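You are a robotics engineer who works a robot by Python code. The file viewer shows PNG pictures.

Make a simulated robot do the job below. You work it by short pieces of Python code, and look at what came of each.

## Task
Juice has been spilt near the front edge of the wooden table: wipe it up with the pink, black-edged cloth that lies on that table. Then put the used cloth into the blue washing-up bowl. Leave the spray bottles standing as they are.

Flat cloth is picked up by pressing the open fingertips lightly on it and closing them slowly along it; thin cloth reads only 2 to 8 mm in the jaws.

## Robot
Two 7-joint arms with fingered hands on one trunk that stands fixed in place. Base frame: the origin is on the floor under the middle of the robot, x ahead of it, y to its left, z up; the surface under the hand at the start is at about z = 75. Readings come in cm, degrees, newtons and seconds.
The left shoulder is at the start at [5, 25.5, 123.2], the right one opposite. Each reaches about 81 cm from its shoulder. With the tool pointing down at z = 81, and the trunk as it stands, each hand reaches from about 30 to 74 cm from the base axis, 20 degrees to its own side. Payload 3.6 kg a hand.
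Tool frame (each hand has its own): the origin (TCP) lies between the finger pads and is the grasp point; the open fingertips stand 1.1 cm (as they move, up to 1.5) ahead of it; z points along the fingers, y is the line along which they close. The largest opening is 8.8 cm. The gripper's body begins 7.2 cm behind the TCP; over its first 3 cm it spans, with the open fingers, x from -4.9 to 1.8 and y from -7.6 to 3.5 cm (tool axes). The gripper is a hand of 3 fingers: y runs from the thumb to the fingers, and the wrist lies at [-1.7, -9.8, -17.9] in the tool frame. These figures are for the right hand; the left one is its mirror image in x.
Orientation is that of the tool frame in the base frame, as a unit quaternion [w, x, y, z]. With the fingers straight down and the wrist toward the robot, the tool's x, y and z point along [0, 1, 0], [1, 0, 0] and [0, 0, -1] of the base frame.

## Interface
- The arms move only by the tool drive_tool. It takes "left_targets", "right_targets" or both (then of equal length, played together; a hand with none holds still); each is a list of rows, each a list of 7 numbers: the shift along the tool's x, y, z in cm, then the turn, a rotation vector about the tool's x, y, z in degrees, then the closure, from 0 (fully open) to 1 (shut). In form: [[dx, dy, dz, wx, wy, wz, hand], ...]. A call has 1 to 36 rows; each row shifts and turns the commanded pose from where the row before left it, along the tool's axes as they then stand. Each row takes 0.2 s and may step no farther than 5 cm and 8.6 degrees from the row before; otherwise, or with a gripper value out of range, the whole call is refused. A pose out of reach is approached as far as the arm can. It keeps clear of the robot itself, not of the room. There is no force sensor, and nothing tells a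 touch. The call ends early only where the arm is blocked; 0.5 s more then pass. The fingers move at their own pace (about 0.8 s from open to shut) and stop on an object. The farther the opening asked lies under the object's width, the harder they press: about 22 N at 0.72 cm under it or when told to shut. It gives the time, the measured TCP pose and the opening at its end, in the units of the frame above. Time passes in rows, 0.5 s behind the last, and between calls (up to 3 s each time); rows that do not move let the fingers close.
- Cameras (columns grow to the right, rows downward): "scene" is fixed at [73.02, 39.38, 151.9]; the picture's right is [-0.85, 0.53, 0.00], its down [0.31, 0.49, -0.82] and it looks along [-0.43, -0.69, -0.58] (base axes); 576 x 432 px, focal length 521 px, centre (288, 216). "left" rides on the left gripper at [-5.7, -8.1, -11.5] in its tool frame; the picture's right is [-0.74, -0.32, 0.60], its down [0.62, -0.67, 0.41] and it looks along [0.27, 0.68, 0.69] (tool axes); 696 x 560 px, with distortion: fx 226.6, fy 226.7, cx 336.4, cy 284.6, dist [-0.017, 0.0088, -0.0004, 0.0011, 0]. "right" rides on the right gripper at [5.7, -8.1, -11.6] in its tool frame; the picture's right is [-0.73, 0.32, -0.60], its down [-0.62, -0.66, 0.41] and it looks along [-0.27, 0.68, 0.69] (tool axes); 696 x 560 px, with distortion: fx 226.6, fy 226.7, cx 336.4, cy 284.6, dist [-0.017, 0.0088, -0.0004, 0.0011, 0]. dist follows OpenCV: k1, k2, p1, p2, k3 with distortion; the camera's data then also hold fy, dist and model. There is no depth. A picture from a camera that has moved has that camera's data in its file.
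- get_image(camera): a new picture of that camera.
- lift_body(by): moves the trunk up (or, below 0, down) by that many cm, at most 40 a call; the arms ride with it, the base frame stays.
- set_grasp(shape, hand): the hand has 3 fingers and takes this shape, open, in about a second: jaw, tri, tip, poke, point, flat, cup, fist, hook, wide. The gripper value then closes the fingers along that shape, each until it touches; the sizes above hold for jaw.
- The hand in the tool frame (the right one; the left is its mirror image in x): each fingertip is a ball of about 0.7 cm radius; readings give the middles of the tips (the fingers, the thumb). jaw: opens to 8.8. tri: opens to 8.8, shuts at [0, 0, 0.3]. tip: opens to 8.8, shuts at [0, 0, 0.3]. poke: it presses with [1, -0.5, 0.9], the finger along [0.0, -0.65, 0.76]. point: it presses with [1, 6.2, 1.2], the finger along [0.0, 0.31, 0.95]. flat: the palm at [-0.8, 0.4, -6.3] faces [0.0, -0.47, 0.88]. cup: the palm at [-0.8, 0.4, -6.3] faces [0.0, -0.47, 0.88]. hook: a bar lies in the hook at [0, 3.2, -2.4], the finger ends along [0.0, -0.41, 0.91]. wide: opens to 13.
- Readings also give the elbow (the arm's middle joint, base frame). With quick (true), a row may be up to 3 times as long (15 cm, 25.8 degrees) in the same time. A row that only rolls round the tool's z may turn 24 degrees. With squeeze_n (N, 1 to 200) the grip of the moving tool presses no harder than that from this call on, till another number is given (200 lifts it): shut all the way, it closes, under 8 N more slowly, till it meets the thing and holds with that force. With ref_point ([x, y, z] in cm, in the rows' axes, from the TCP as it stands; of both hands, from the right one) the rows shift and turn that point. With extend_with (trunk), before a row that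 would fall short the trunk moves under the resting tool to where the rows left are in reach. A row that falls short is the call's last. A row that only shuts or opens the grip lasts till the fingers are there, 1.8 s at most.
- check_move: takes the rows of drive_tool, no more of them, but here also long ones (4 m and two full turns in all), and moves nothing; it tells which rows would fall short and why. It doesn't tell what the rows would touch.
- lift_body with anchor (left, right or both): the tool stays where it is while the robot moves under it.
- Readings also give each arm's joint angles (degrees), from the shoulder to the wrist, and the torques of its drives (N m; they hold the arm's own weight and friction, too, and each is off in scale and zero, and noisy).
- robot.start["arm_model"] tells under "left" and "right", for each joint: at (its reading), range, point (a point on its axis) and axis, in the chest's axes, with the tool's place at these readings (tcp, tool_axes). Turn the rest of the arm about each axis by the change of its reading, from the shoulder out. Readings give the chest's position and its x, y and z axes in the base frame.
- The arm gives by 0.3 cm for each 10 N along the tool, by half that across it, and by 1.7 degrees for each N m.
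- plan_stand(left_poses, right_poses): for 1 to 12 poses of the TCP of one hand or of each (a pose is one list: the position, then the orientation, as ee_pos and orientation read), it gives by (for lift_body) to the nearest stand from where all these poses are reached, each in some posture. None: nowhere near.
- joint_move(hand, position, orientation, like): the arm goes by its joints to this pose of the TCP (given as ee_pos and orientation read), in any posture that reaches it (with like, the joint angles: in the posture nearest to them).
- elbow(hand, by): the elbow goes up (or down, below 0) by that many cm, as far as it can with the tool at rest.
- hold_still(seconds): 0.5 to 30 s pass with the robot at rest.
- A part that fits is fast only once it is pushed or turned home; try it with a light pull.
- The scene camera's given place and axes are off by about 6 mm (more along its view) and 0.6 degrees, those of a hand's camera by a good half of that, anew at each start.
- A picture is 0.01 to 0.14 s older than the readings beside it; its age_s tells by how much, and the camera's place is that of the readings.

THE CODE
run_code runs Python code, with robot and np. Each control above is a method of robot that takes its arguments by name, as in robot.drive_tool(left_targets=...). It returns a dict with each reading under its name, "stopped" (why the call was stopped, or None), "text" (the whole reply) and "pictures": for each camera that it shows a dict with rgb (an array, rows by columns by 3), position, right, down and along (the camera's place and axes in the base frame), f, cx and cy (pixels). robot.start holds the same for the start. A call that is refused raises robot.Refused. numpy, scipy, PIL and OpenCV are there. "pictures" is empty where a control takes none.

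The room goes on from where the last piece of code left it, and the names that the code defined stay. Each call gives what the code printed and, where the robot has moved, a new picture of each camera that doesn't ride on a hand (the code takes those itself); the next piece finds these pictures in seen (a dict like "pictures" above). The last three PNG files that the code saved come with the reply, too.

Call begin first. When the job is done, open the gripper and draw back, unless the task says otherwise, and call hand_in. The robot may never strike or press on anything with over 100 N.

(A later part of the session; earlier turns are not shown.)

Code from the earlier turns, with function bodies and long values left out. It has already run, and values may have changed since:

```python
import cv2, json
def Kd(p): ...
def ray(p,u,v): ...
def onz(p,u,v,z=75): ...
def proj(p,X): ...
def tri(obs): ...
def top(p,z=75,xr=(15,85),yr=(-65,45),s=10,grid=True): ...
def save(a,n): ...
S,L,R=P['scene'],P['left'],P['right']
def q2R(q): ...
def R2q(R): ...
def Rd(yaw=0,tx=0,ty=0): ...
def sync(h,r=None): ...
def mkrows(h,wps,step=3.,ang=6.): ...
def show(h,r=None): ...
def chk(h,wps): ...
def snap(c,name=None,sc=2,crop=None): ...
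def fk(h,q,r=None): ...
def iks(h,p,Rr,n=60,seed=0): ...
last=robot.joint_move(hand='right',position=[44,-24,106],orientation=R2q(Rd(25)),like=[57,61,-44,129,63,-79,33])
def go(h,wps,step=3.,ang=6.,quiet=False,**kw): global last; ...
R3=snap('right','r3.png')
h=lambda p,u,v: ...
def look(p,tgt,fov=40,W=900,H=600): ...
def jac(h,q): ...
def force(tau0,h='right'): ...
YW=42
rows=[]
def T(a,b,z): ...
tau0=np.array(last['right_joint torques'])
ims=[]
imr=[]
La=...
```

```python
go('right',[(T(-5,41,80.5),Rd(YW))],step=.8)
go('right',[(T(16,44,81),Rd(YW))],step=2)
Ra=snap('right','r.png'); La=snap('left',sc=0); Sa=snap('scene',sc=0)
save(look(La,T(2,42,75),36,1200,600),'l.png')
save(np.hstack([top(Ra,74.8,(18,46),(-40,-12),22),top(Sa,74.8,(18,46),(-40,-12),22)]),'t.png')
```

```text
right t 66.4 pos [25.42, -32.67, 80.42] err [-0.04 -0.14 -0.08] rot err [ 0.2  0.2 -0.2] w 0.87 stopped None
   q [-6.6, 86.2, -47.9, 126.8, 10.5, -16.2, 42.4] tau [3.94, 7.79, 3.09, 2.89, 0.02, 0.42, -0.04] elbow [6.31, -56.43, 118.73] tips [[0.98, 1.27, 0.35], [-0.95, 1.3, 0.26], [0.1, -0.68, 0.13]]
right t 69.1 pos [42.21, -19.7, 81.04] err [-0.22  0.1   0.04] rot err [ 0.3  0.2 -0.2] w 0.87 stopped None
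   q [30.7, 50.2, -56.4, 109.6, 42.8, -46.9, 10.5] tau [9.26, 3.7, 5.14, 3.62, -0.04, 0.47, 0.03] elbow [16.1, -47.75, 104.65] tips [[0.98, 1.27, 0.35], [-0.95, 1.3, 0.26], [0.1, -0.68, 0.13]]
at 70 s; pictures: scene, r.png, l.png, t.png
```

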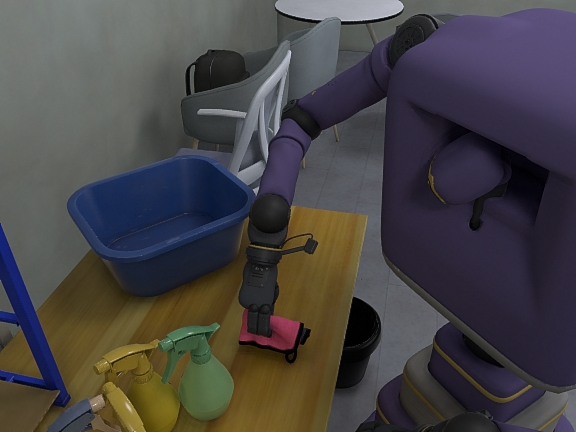

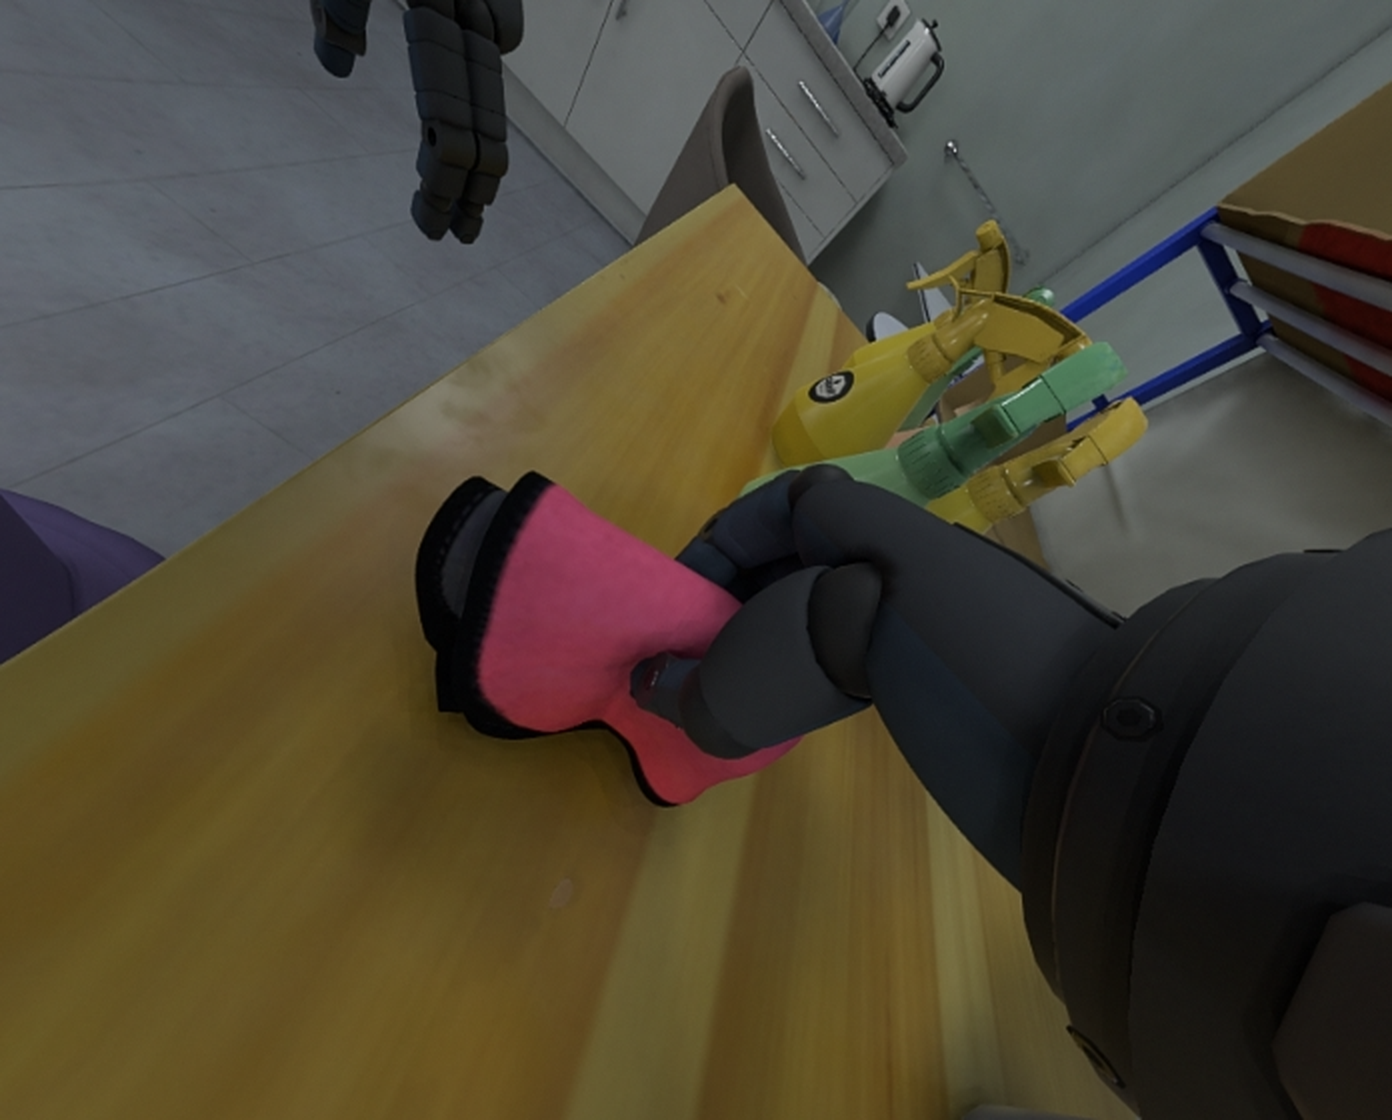

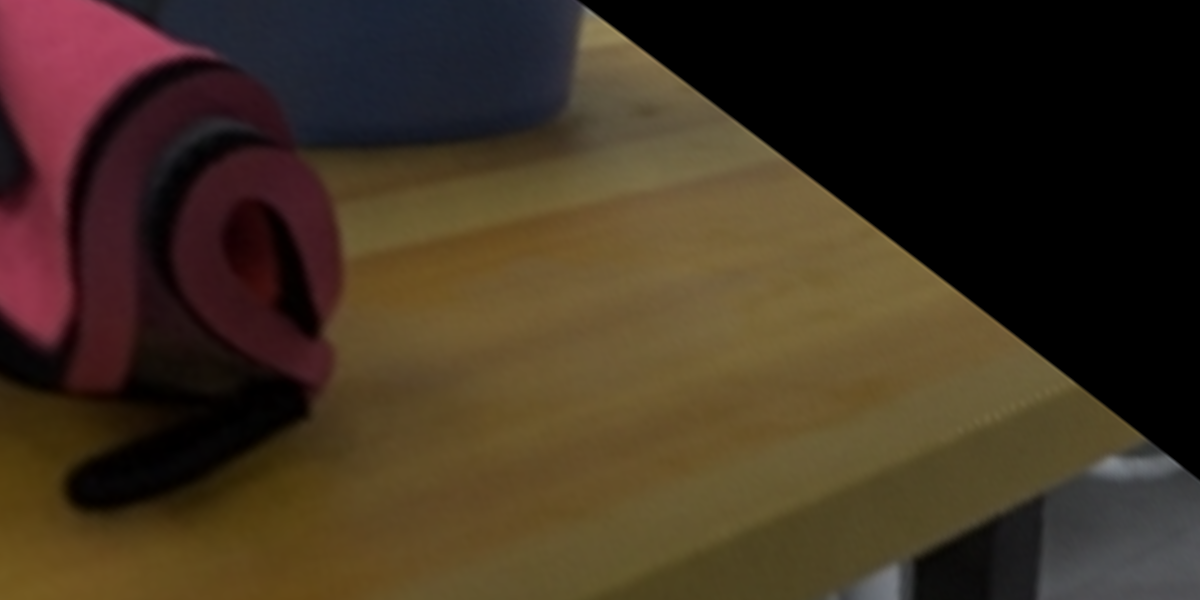

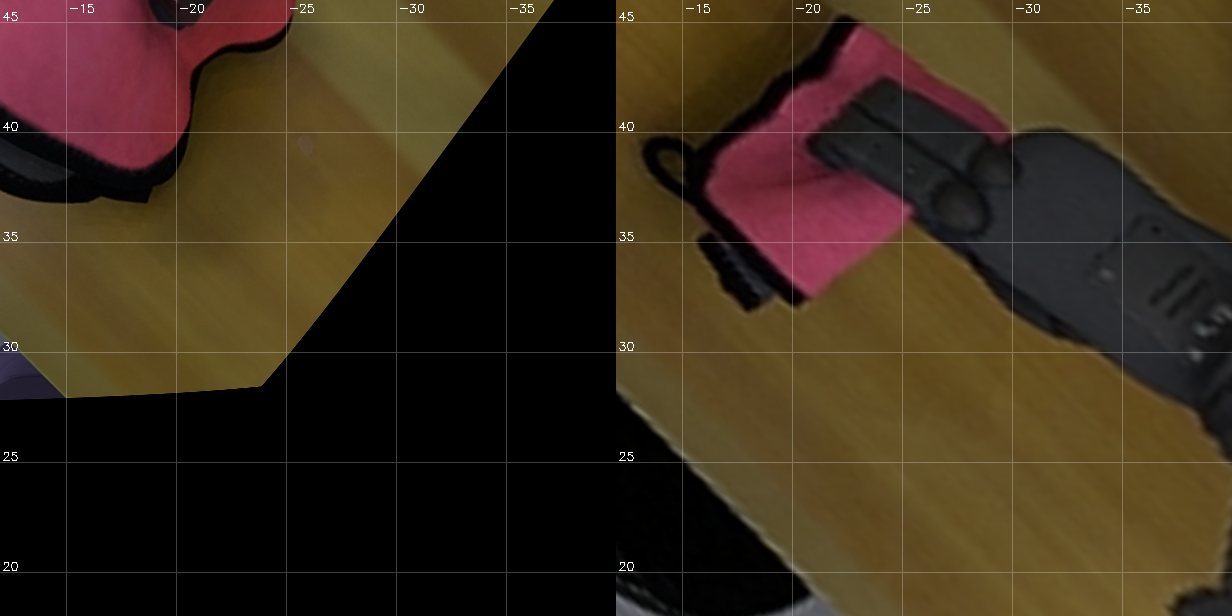

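```python
Y2=32
go('right',[(T(16,45.5,81),Rd(Y2))],step=1,ang=3)
go('right',[(T(16,45.5,79),Rd(Y2))],step=.5)
tau0=np.array(last['right_joint torques'])
for z in [78.0,77.4,77.0,76.7,76.4]:
    go('right',[(T(16,45.5,z),Rd(Y2))],step=.3,quiet=True); F=force(tau0); print(z,last['right_ee_pos'],'F',F)
    if last['right_ee_pos'][2]-z>.3 or F[2]>3.5: break
zw=z
go('right',[(T(5,45.5,zw),Rd(Y2))],step=.5)
La=snap('left',sc=0); Ra=snap('right','r.png'); save(look(La,T(4,43,77),45,1200,600),'l.png')
```

```text
right t 74.6 pos [43.19, -20.87, 81.08] err [-0.3  -0.01  0.08] rot err [ 0.3 -0.   0.4] w 0.87 stopped None
   q [27.4, 48.9, -52.4, 110.3, 34.1, -50.4, 22.3] tau [9.09, 3.51, 4.65, 3.39, -0.06, 0.57, -0.05] elbow [15.33, -47.05, 103.6] tips [[0.98, 1.27, 0.35], [-0.95, 1.3, 0.26], [0.01, -0.78, 0.03]]
right t 75.8 pos [43.28, -20.73, 78.98] err [-0.21  0.13 -0.02] rot err [ 0.3 -0.   0.1] w 0.87 stopped None
   q [26.2, 47.4, -53.1, 106.9, 32.8, -47.7, 21.3] tau [9.39, 3.65, 4.57, 3.59, -0.12, 0.37, 0.02] elbow [15.24, -46.99, 102.71] tips [[0.98, 1.27, 0.35], [-0.95, 1.3, 0.26], [0.01, -0.78, 0.03]]
78.0 [43.29, -20.82, 77.92] F [1.4 0.1 0.3]
77.4 [43.23, -20.86, 77.5] F [3.3 1.4 0.4]
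77.0 [43.27, -20.75, 77.17] F [1.  0.  5.5]
right t 82.9 pos [35.6, -28.38, 77.21] err [-0.11  0.26  0.21] rot err [-0.   0.2  0.2] w 0.87 stopped None
   q [10.8, 63.8, -49.5, 114.0, 29.5, -32.8, 25.5] tau [3.43, 7.42, 2.81, 2.05, 0.01, -0.23, -0.09] elbow [8.7, -52.33, 107.85] tips [[0.98, 1.27, 0.35], [-0.95, 1.3, 0.26], [0.01, -0.78, 0.03]]
at 83 s; pictures: scene, r.png, l.png
```

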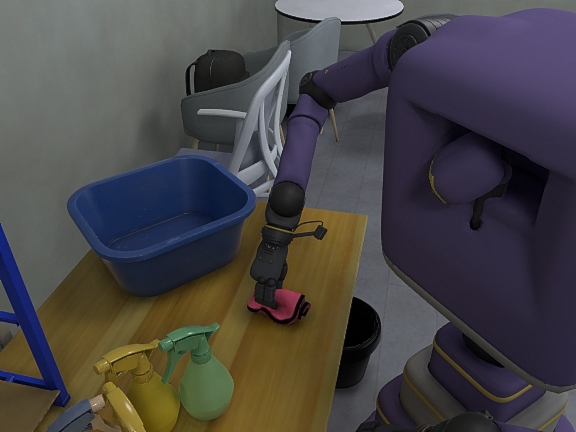

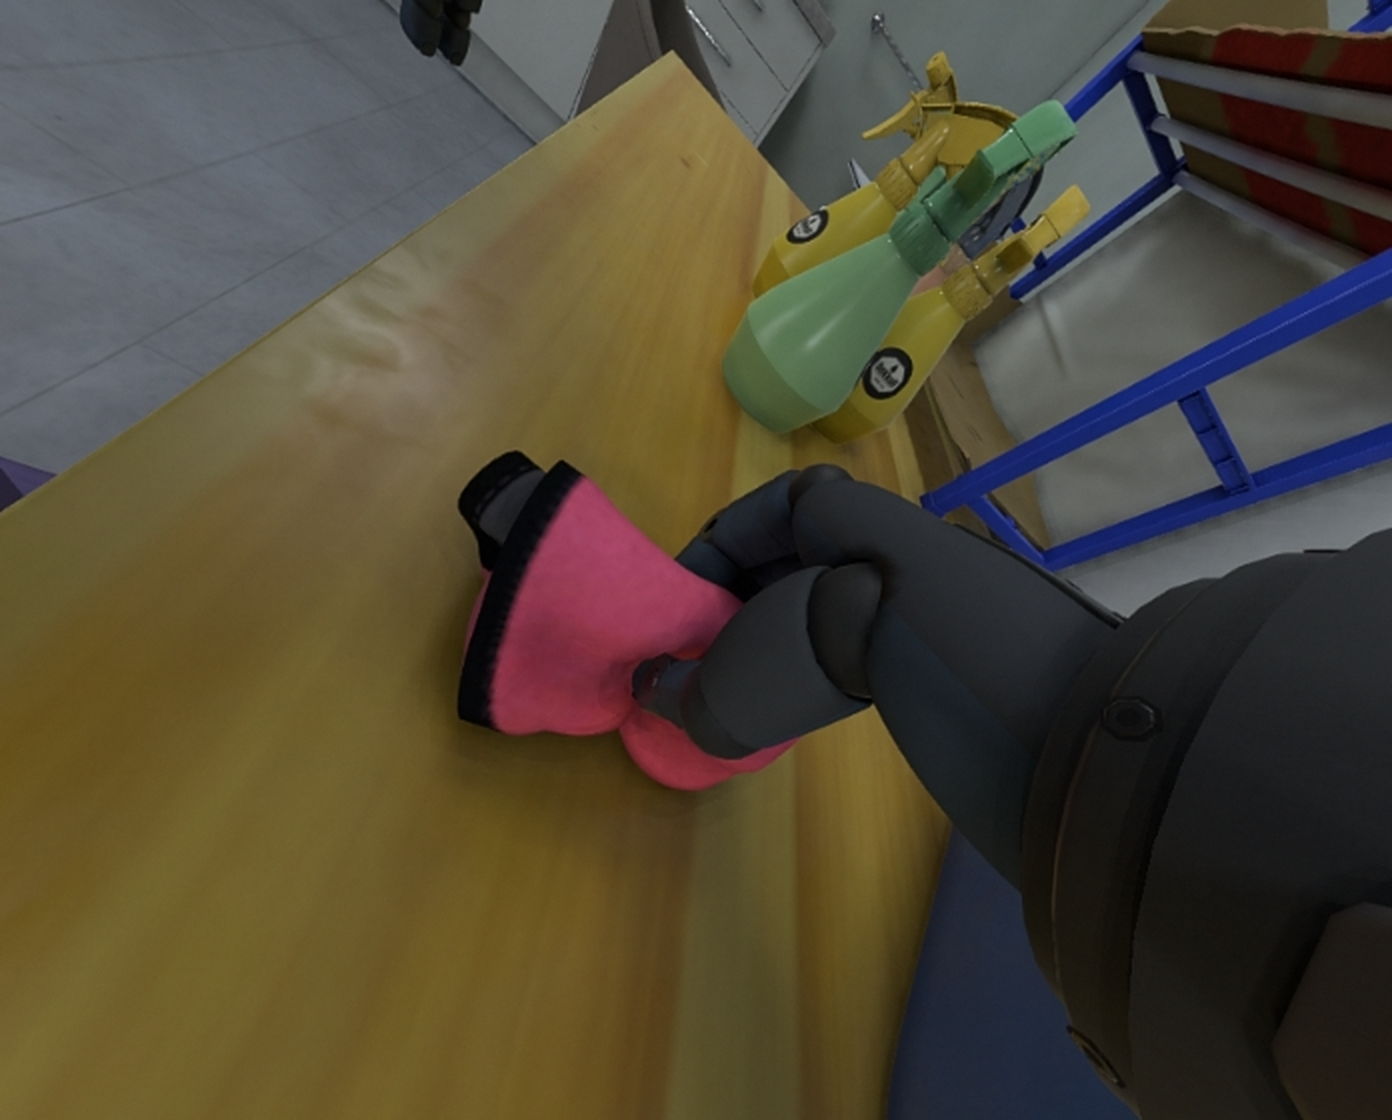

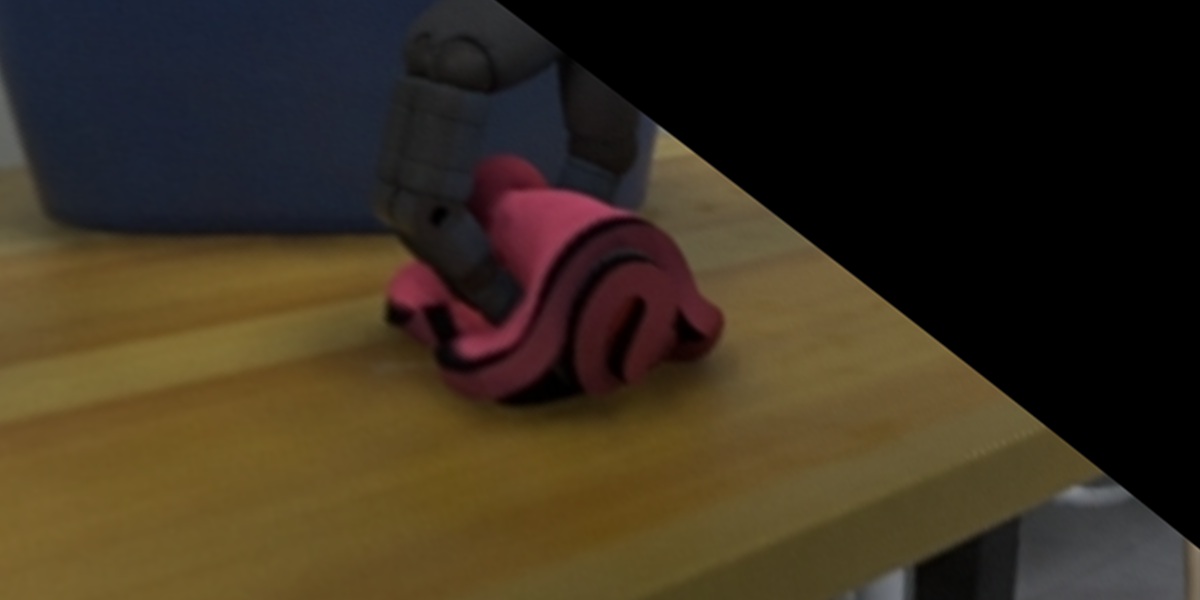

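```python
zw=76.9
for w in [[T(0,44.5,zw),T(-3,43,zw)],[T(5,43.5,zw),T(13,43.5,zw)],[T(13,46.5,zw),T(6,46.5,zw),T(0,44,zw)],[T(-3,41,zw),T(12,41,zw)],[T(12,38.5,zw),T(-2,38.5,zw)]]:
    go('right',[(p,Rd(Y2)) for p in w],step=.7)
    if last['right_gripper_width']<.4 or last['right_ee_pos'][2]-zw>.6: break
La=snap('left',sc=0); Ra=snap('right','r.png'); save(look(La,T(4,43,77),45,1200,600),'l.png')
```

```text
right t 85.8 pos [28.14, -32.49, 77.21] err [-0.14  0.04  0.31] rot err [-0.1  0.1  0.2] w 0.87 stopped None
   q [-11.2, 74.7, -39.5, 120.3, 12.6, -22.6, 41.2] tau [1.13, 7.83, 1.69, 1.87, 0.11, -0.16, -0.03] elbow [4.26, -54.98, 113.05] tips [[0.98, 1.27, 0.35], [-0.95, 1.3, 0.26], [0.01, -0.78, 0.03]]
right t 91.2 pos [39.66, -21.73, 76.98] err [-0.29 -0.16  0.08] rot err [ 0.2 -0.1  0.2] w 0.85 stopped None
   q [19.6, 50.2, -52.5, 110.3, 27.3, -44.5, 24.6] tau [6.79, 3.61, 3.24, 2.92, 0.03, 0.33, -0.03] elbow [12.3, -47.65, 102.69] tips [[0.98, 1.27, 0.35], [-0.95, 1.3, 0.26], [0.01, -0.78, 0.03]]
right t 96.8 pos [30.96, -30.91, 77.17] err [-0.15  0.2   0.27] rot err [0.1 0.1 0.1] w 0.85 stopped None
   q [-1.2, 71.1, -44.7, 118.7, 20.8, -26.7, 33.8] tau [2.35, 7.77, 2.49, 2.41, 0.04, -0.02, -0.02] elbow [5.89, -54.13, 110.86] tips [[0.98, 1.27, 0.35], [-0.95, 1.3, 0.26], [0.01, -0.78, 0.03]]
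right t 103.0 pos [37.14, -20.58, 77.11] err [-0.34 -0.07  0.21] rot err [0.2 0.  0.2] w 0.85 stopped None
   q [13.8, 49.3, -49.3, 114.6, 22.8, -46.9, 26.0] tau [5.83, 3.6, 2.99, 3.31, -0.03, 0.33, -0.02] elbow [10.37, -47.41, 101.9] tips [[0.98, 1.27, 0.35], [-0.95, 1.3, 0.26], [0.01, -0.78, 0.03]]
right t 108.3 pos [25.53, -28.53, 77.08] err [-0.28  0.11  0.18] rot err [0.  0.3 0.2] w 0.85 stopped None
   q [-14.4, 70.4, -39.8, 125.8, 4.0, -29.9, 45.1] tau [0.75, 7.49, 2.05, 2.14, -0.01, -0.21, -0.05] elbow [3.33, -54.29, 111.21] tips [[0.98, 1.27, 0.35], [-0.95, 1.3, 0.26], [0.01, -0.78, 0.03]]
at 108 s; pictures: scene, r.png, l.png
```

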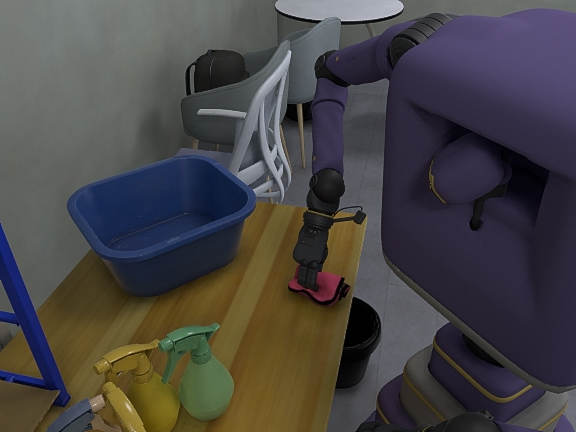

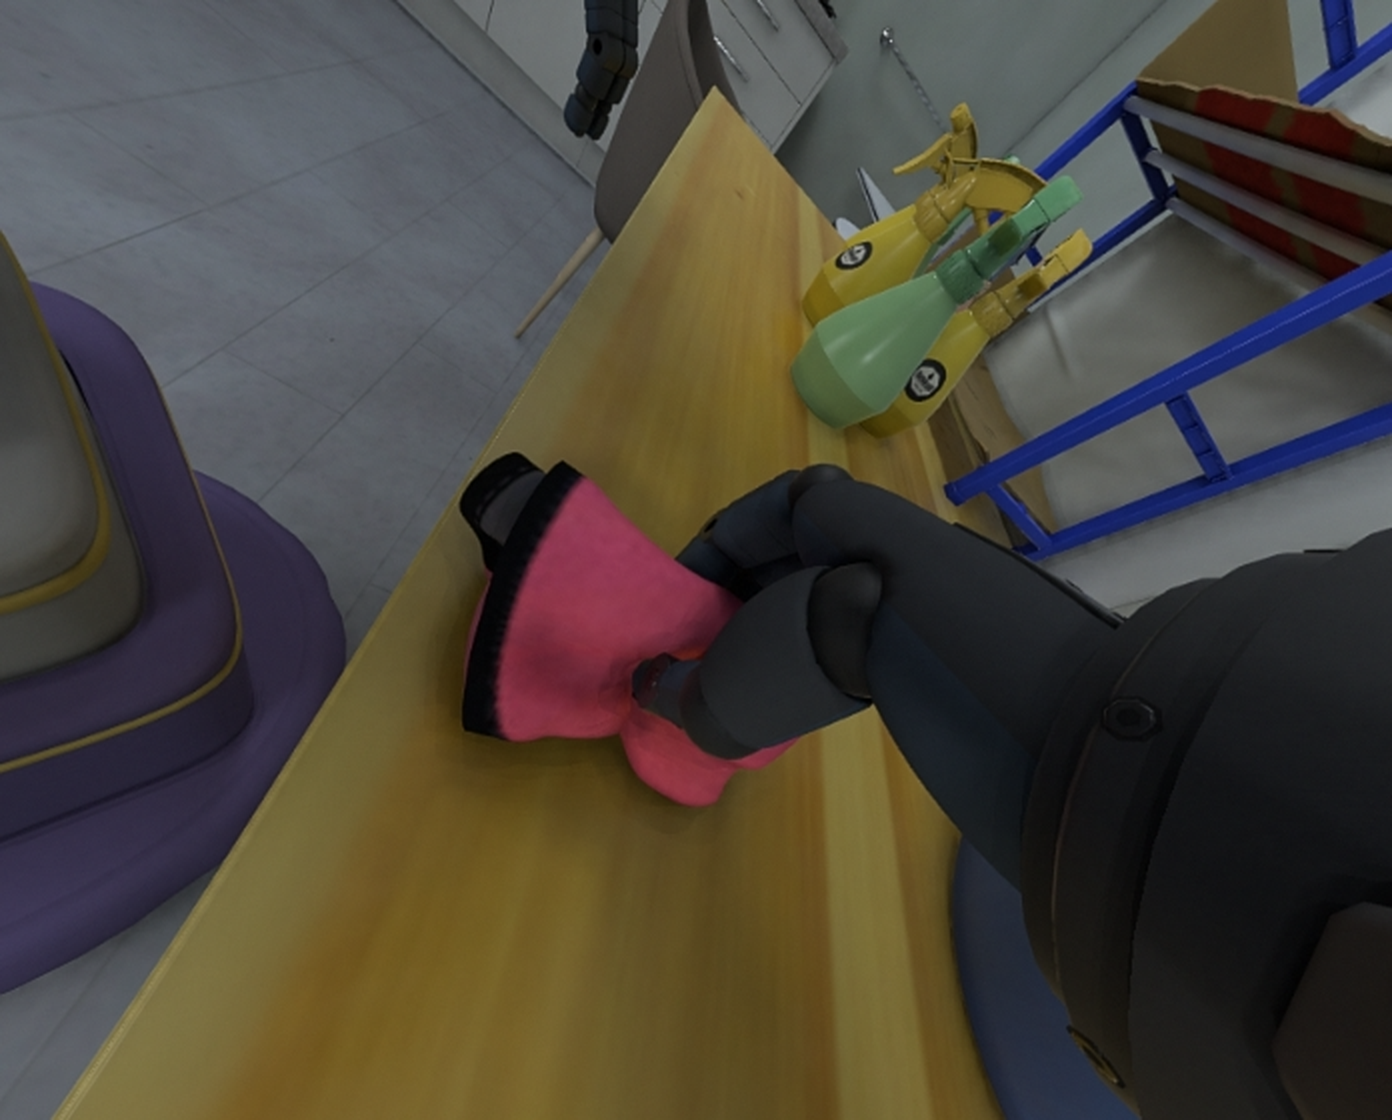

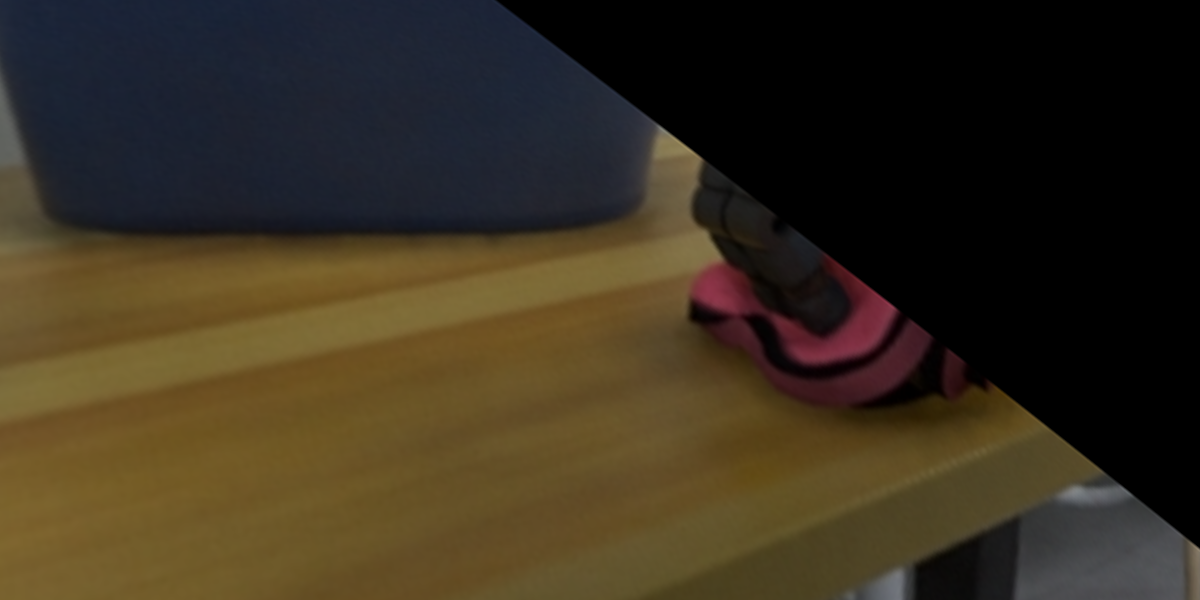

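```python
go('right',[(T(0,39,81),Rd(Y2))],step=.8)
go('right',[(T(8,46,84),Rd(Y2))],step=1.5)
Rb=snap('right','r1.png')
go('right',[(T(14,48,92),Rd(25))],step=1.5)
Ra=snap('right','r2.png'); La=snap('left',sc=0); Sa=snap('scene',sc=0)
def enh(a): return np.clip((a.astype(float)-25)*2,0,255).astype(np.uint8)
save(np.vstack([np.hstack([enh(top(p,74.8,(16,48),(-42,-10),20,False)) for p in pp]) for pp in [(Rb,Ra),(Sa,La)]]),'t.png')
```

```text
right t 109.8 pos [27.28, -27.63, 80.97] err [-0.3  -0.05 -0.03] rot err [0.2 0.  0.2] w 0.85 stopped None
   q [-9.7, 73.8, -39.5, 132.4, 11.1, -35.8, 43.6] tau [3.92, 7.0, 3.25, 3.76, -0.01, 0.37, -0.05] elbow [4.6, -54.65, 112.12] tips [[0.98, 1.27, 0.35], [-0.95, 1.3, 0.26], [0.01, -0.78, 0.03]]
right t 111.8 pos [37.88, -26.95, 84.01] err [-0.3  -0.08  0.01] rot err [0.3 0.1 0.2] w 0.85 stopped None
   q [15.6, 65.0, -43.7, 122.6, 38.3, -44.8, 23.1] tau [6.89, 6.07, 4.73, 3.13, -0.09, 0.41, 0.04] elbow [9.9, -52.98, 109.1] tips [[0.98, 1.27, 0.35], [-0.95, 1.3, 0.26], [0.01, -0.78, 0.03]]
right t 114.7 pos [43.67, -23.99, 92.08] err [-0.17  0.05  0.08] rot err [ 0.2  0.1 -0.3] w 0.84 stopped None
   q [30.4, 56.4, -40.8, 124.3, 43.0, -65.5, 28.1] tau [8.68, 4.92, 5.37, 3.11, -0.12, 0.49, 0.01] elbow [15.27, -50.29, 106.9] tips [[0.98, 1.27, 0.35], [-0.95, 1.3, 0.26], [0.01, -0.78, 0.03]]
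at 116 s; pictures: scene, r1.png, r2.png, t.png
```

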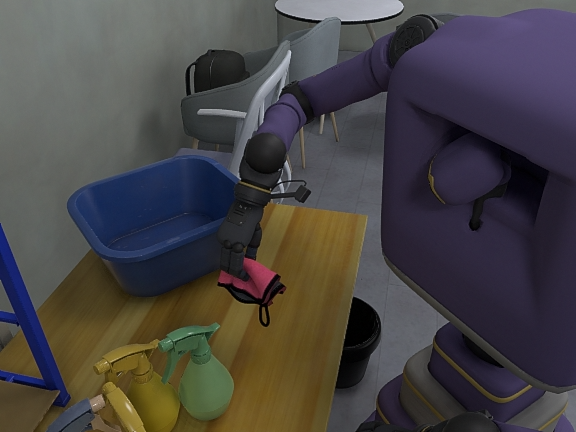

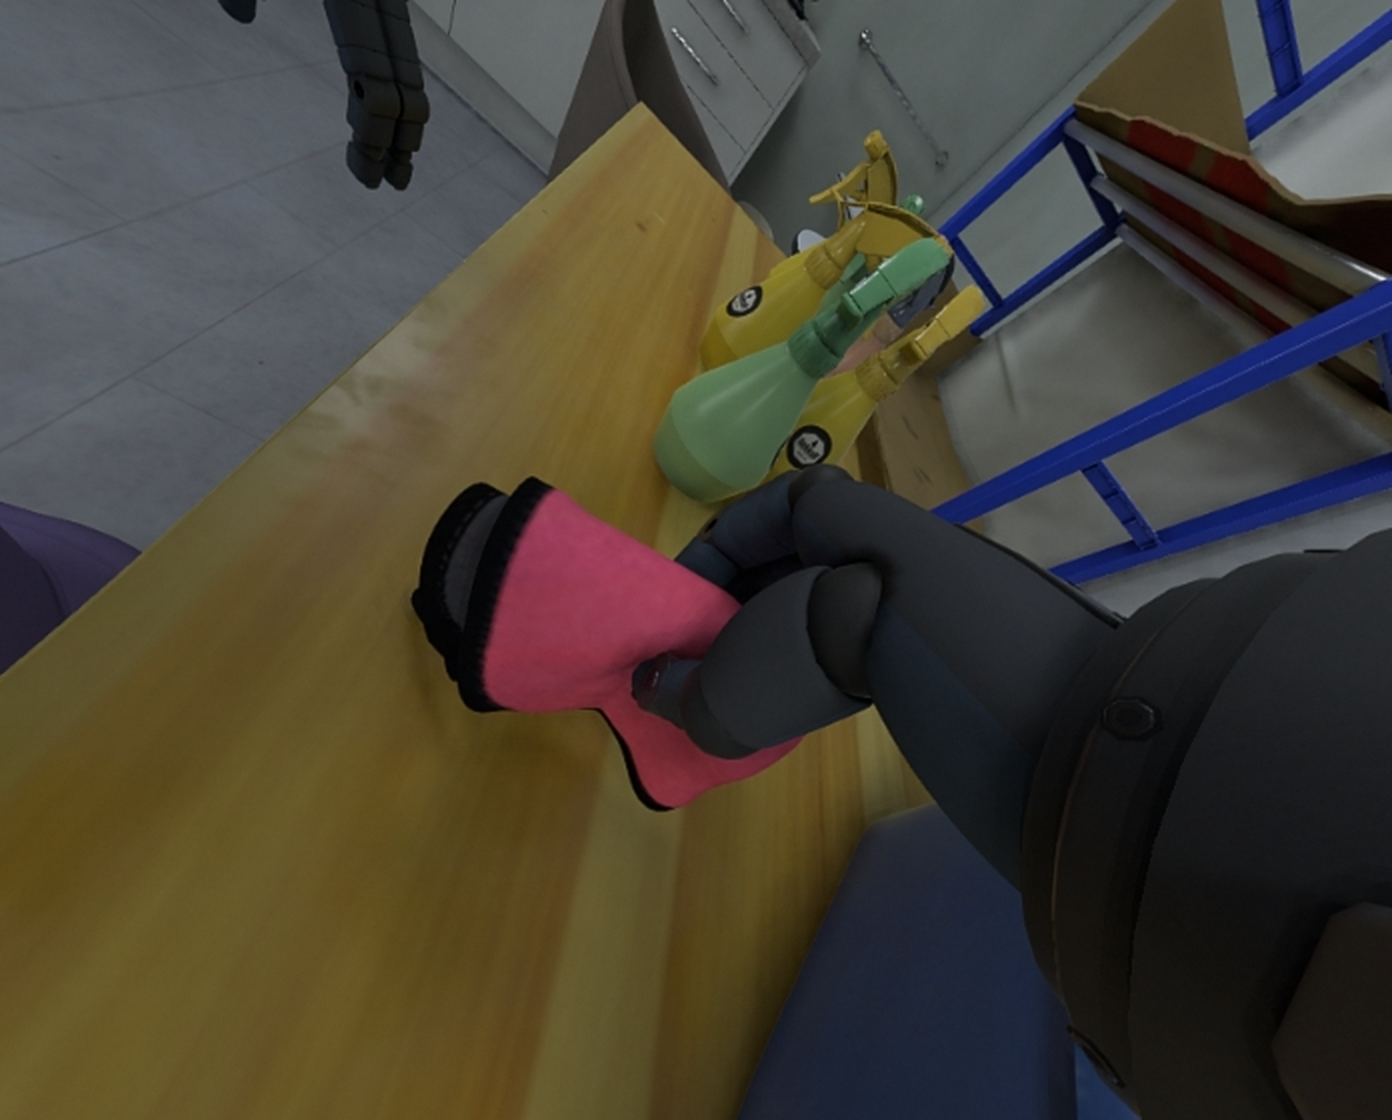

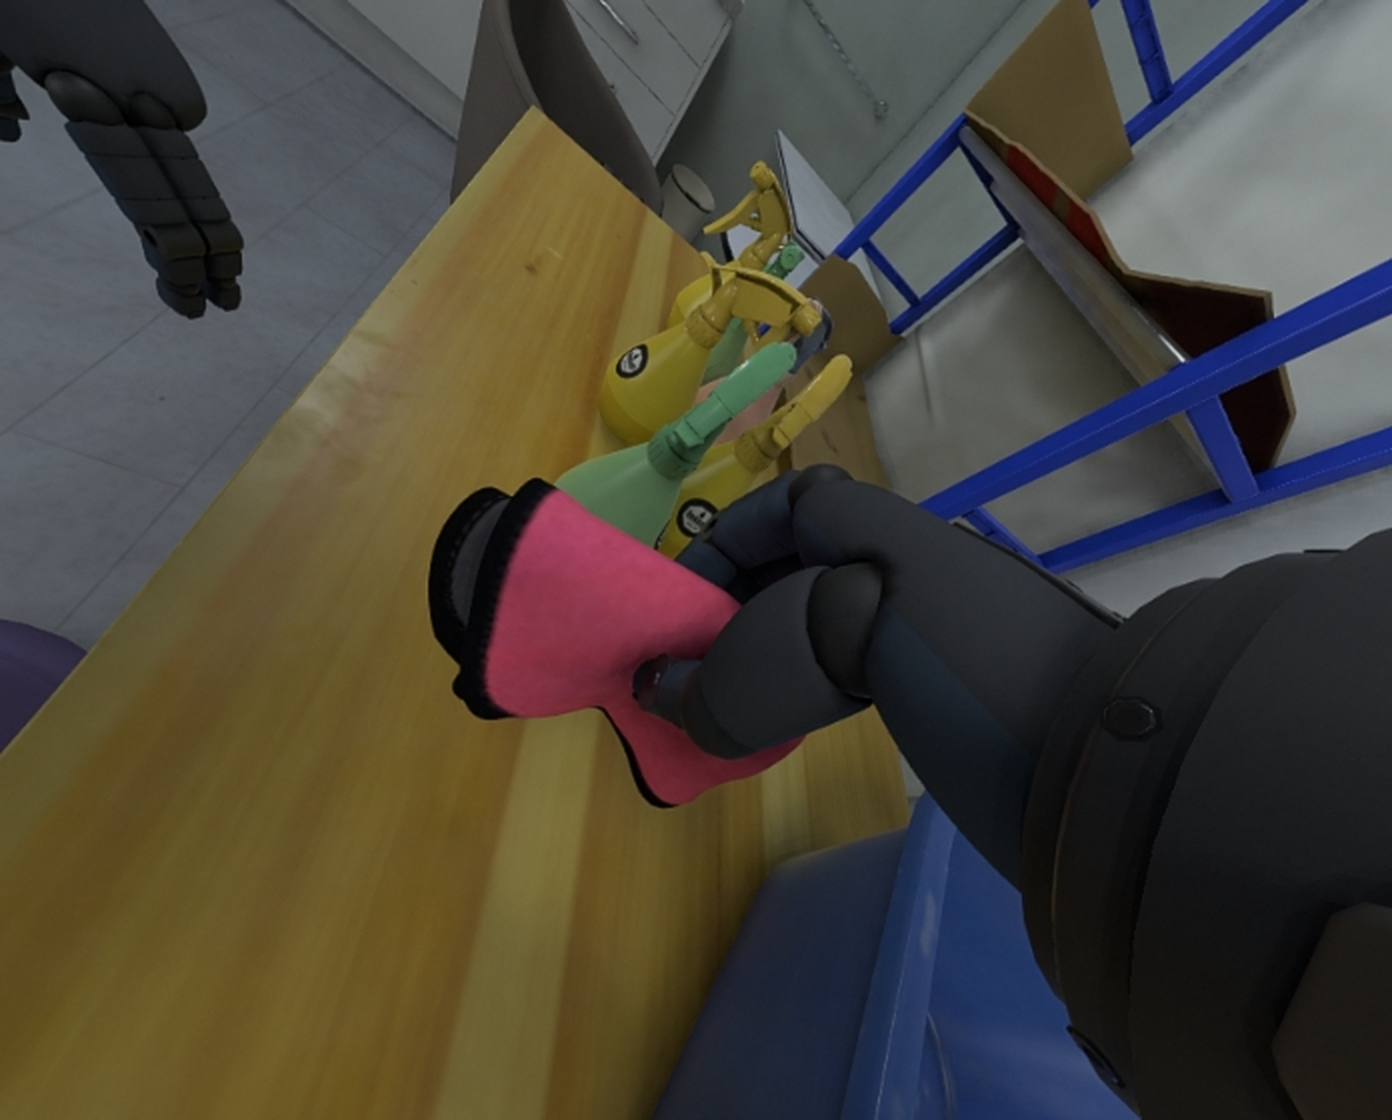

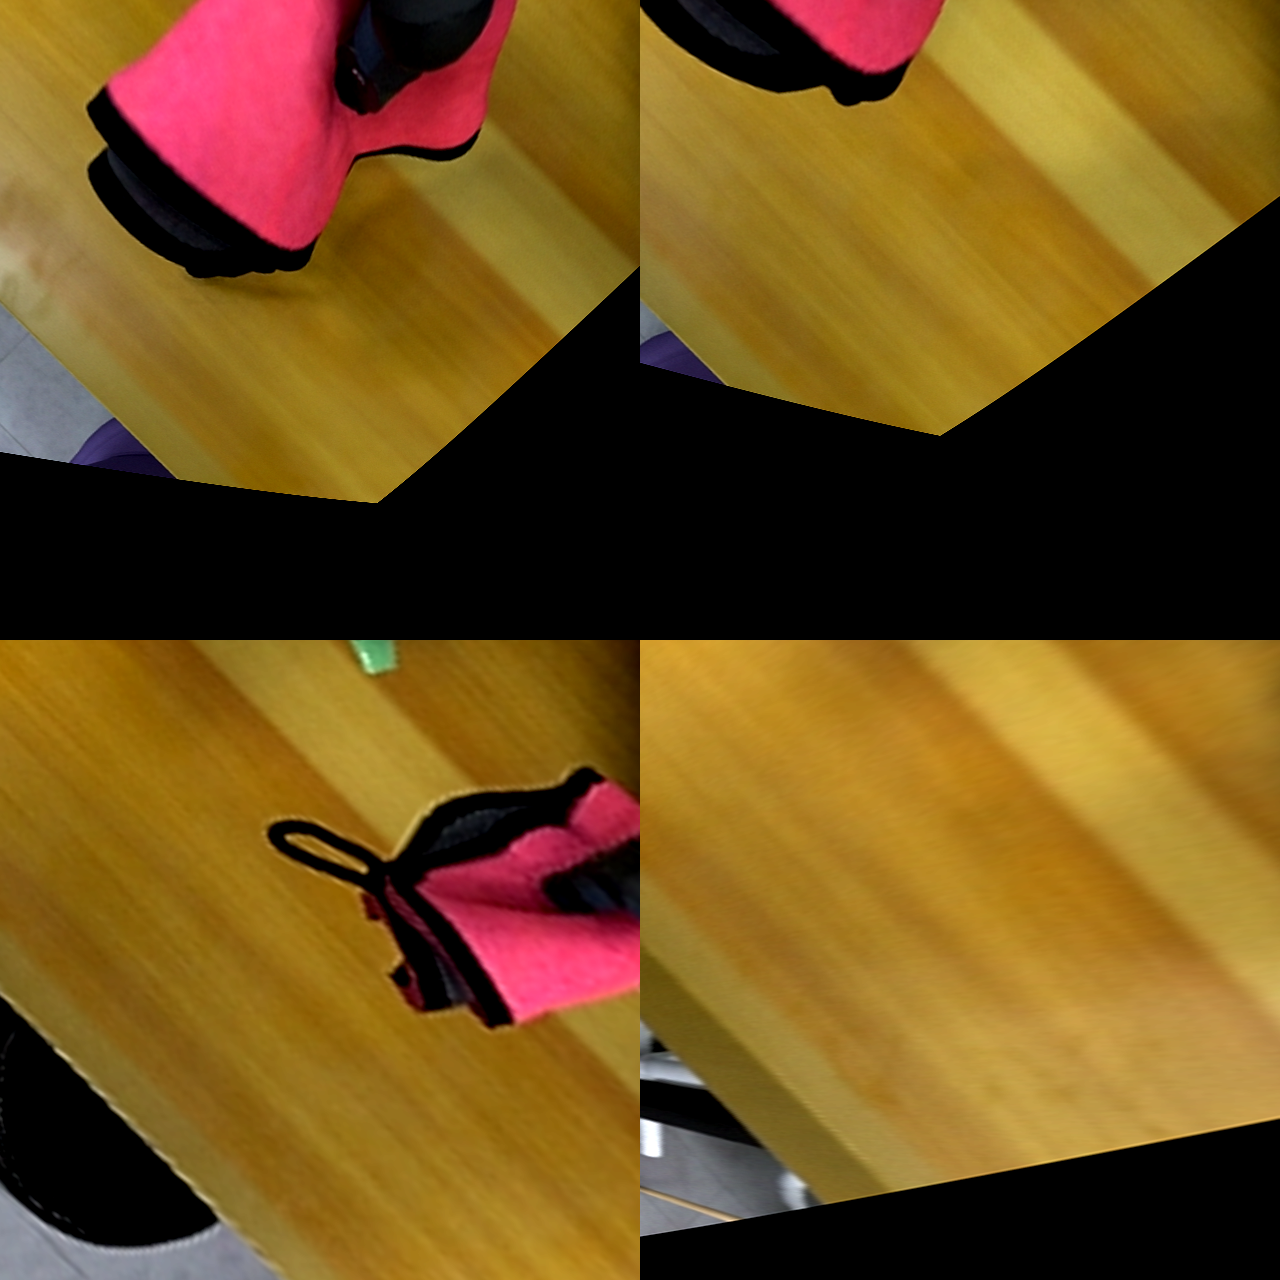

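```python
w=[([45,-26,104],Rd(15)),([48,-56.5,104],Rd(-10))]
chk('right',w+[([48,-56.5,82],Rd(-10))])
go('right',w,step=2,ang=4)
Ra=snap('right','r.png'); Sa=snap('scene','s.png')
```

```text
every row is in reach
right fingertips at the last pose, as now bent (base frame): [[49.2, -55.8, 81.7], [48.8, -57.8, 81.7], [47.0, -56.4, 81.9]]
right t 124.7 pos [47.61, -56.61, 103.99] err [-0.39 -0.11 -0.01] rot err [ 0.   0.2 -0. ] w 0.77 stopped None
   q [27.2, 86.8, -22.0, 94.8, 75.6, -55.6, 19.5] tau [7.84, 10.47, 6.8, 0.0, 0.01, 0.42, -0.02] elbow [8.5, -56.41, 121.48] tips [[0.99, 1.25, 0.3], [-1.02, 1.29, 0.29], [-0.13, -0.68, 0.12]]
at 126 s; pictures: scene, r.png, s.png
```

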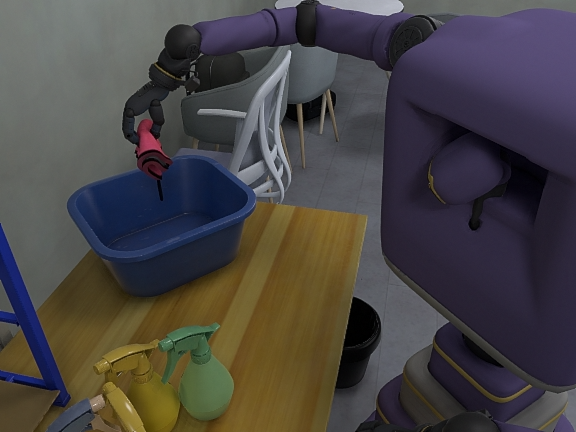

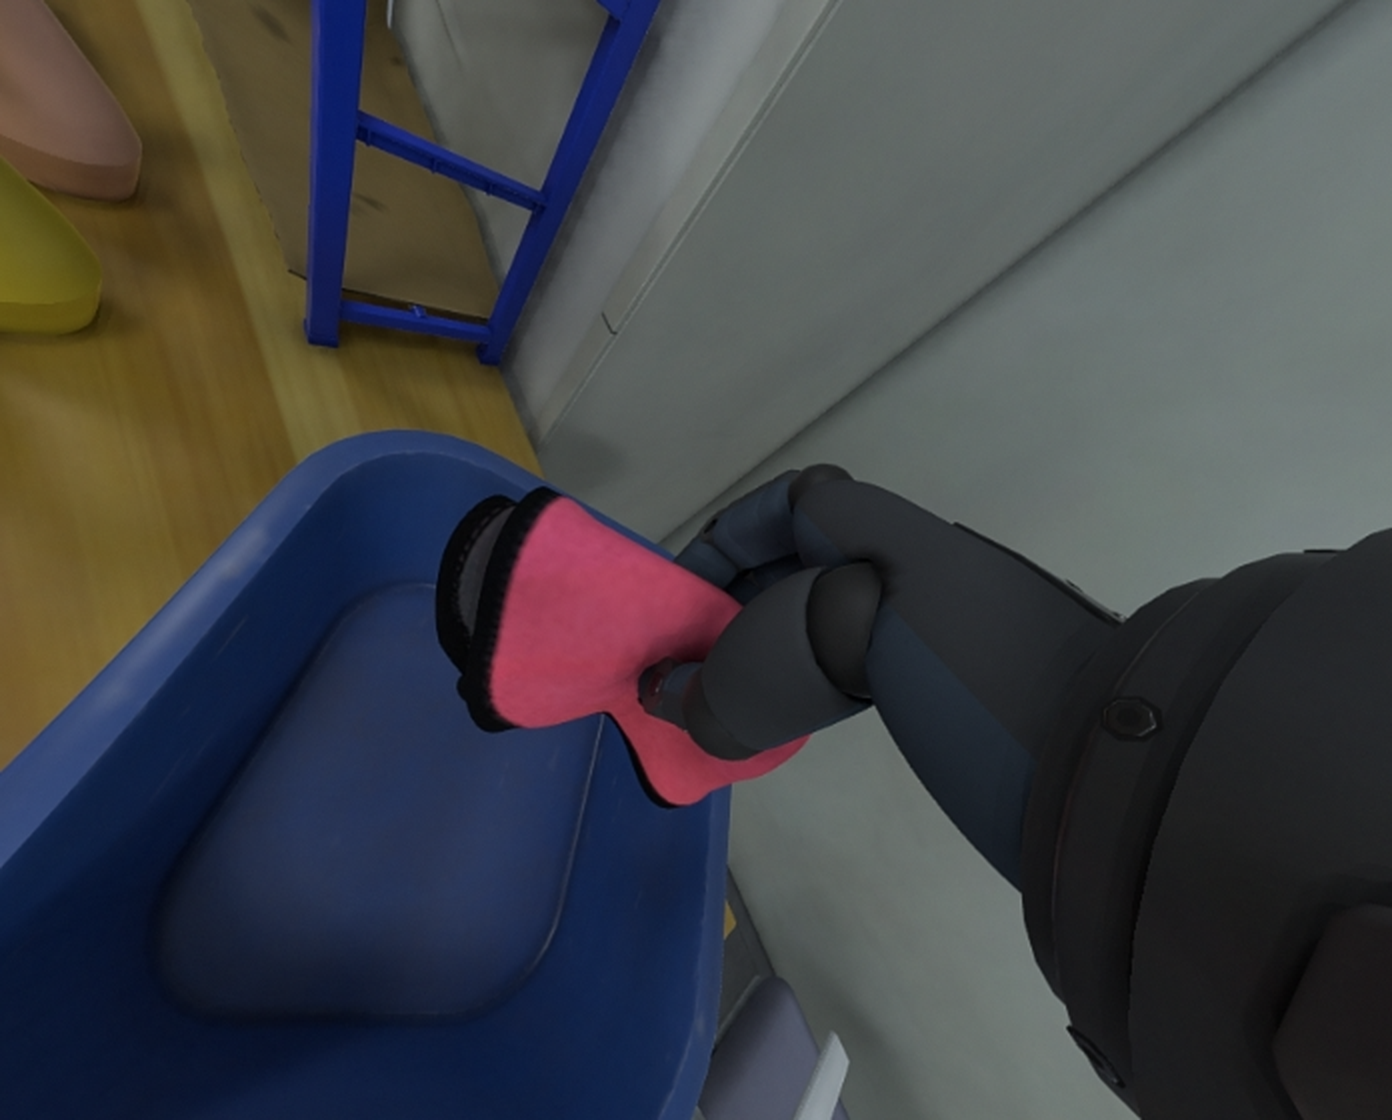

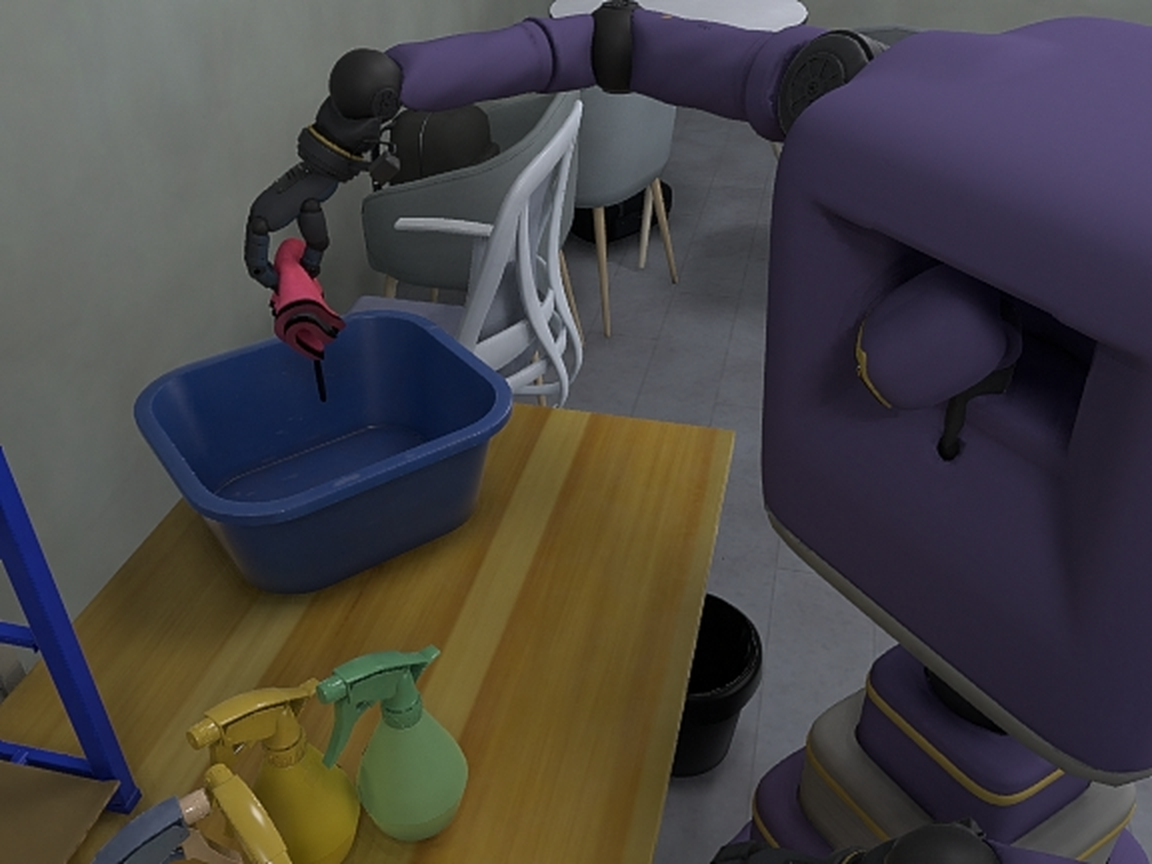

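```python
go('right',[([48.5,-56.5,90],Rd(-10))],step=2)
go('right',[([48.5,-56.5,82],Rd(-10))],step=1.2)
Ra=snap('right','r.png')
w=[([39,9,88],Rd(-68)),([40,-12,88],Rd(-75))]
chk('left',w)
```

```text
right t 127.6 pos [48.27, -56.59, 89.98] err [-0.23 -0.09 -0.02] rot err [ 0.1  0.2 -0. ] w 0.77 stopped None
   q [20.0, 75.2, -28.0, 86.3, 64.3, -41.9, 19.7] tau [8.47, 11.23, 6.46, 1.52, -0.08, 0.47, 0.06] elbow [9.9, -55.41, 115.01] tips [[0.99, 1.25, 0.3], [-1.02, 1.29, 0.29], [-0.13, -0.68, 0.12]]
right t 129.5 pos [48.07, -56.45, 81.99] err [-0.43  0.05 -0.01] rot err [ 0.   0.2 -0. ] w 0.77 stopped None
   q [20.1, 66.4, -32.4, 76.4, 60.4, -34.5, 16.0] tau [7.87, 10.22, 5.86, 1.8, -0.05, 0.55, 0.06] elbow [10.85, -53.38, 110.62] tips [[0.99, 1.25, 0.3], [-1.02, 1.29, 0.29], [-0.13, -0.68, 0.12]]
every row is in reach
left fingertips at the last pose, as now bent (base frame): [[40.5, -17.1, 87.8], [42.4, -16.6, 87.8], [38.8, -7.0, 87.9]]
at 130 s; pictures: scene, r.png
```

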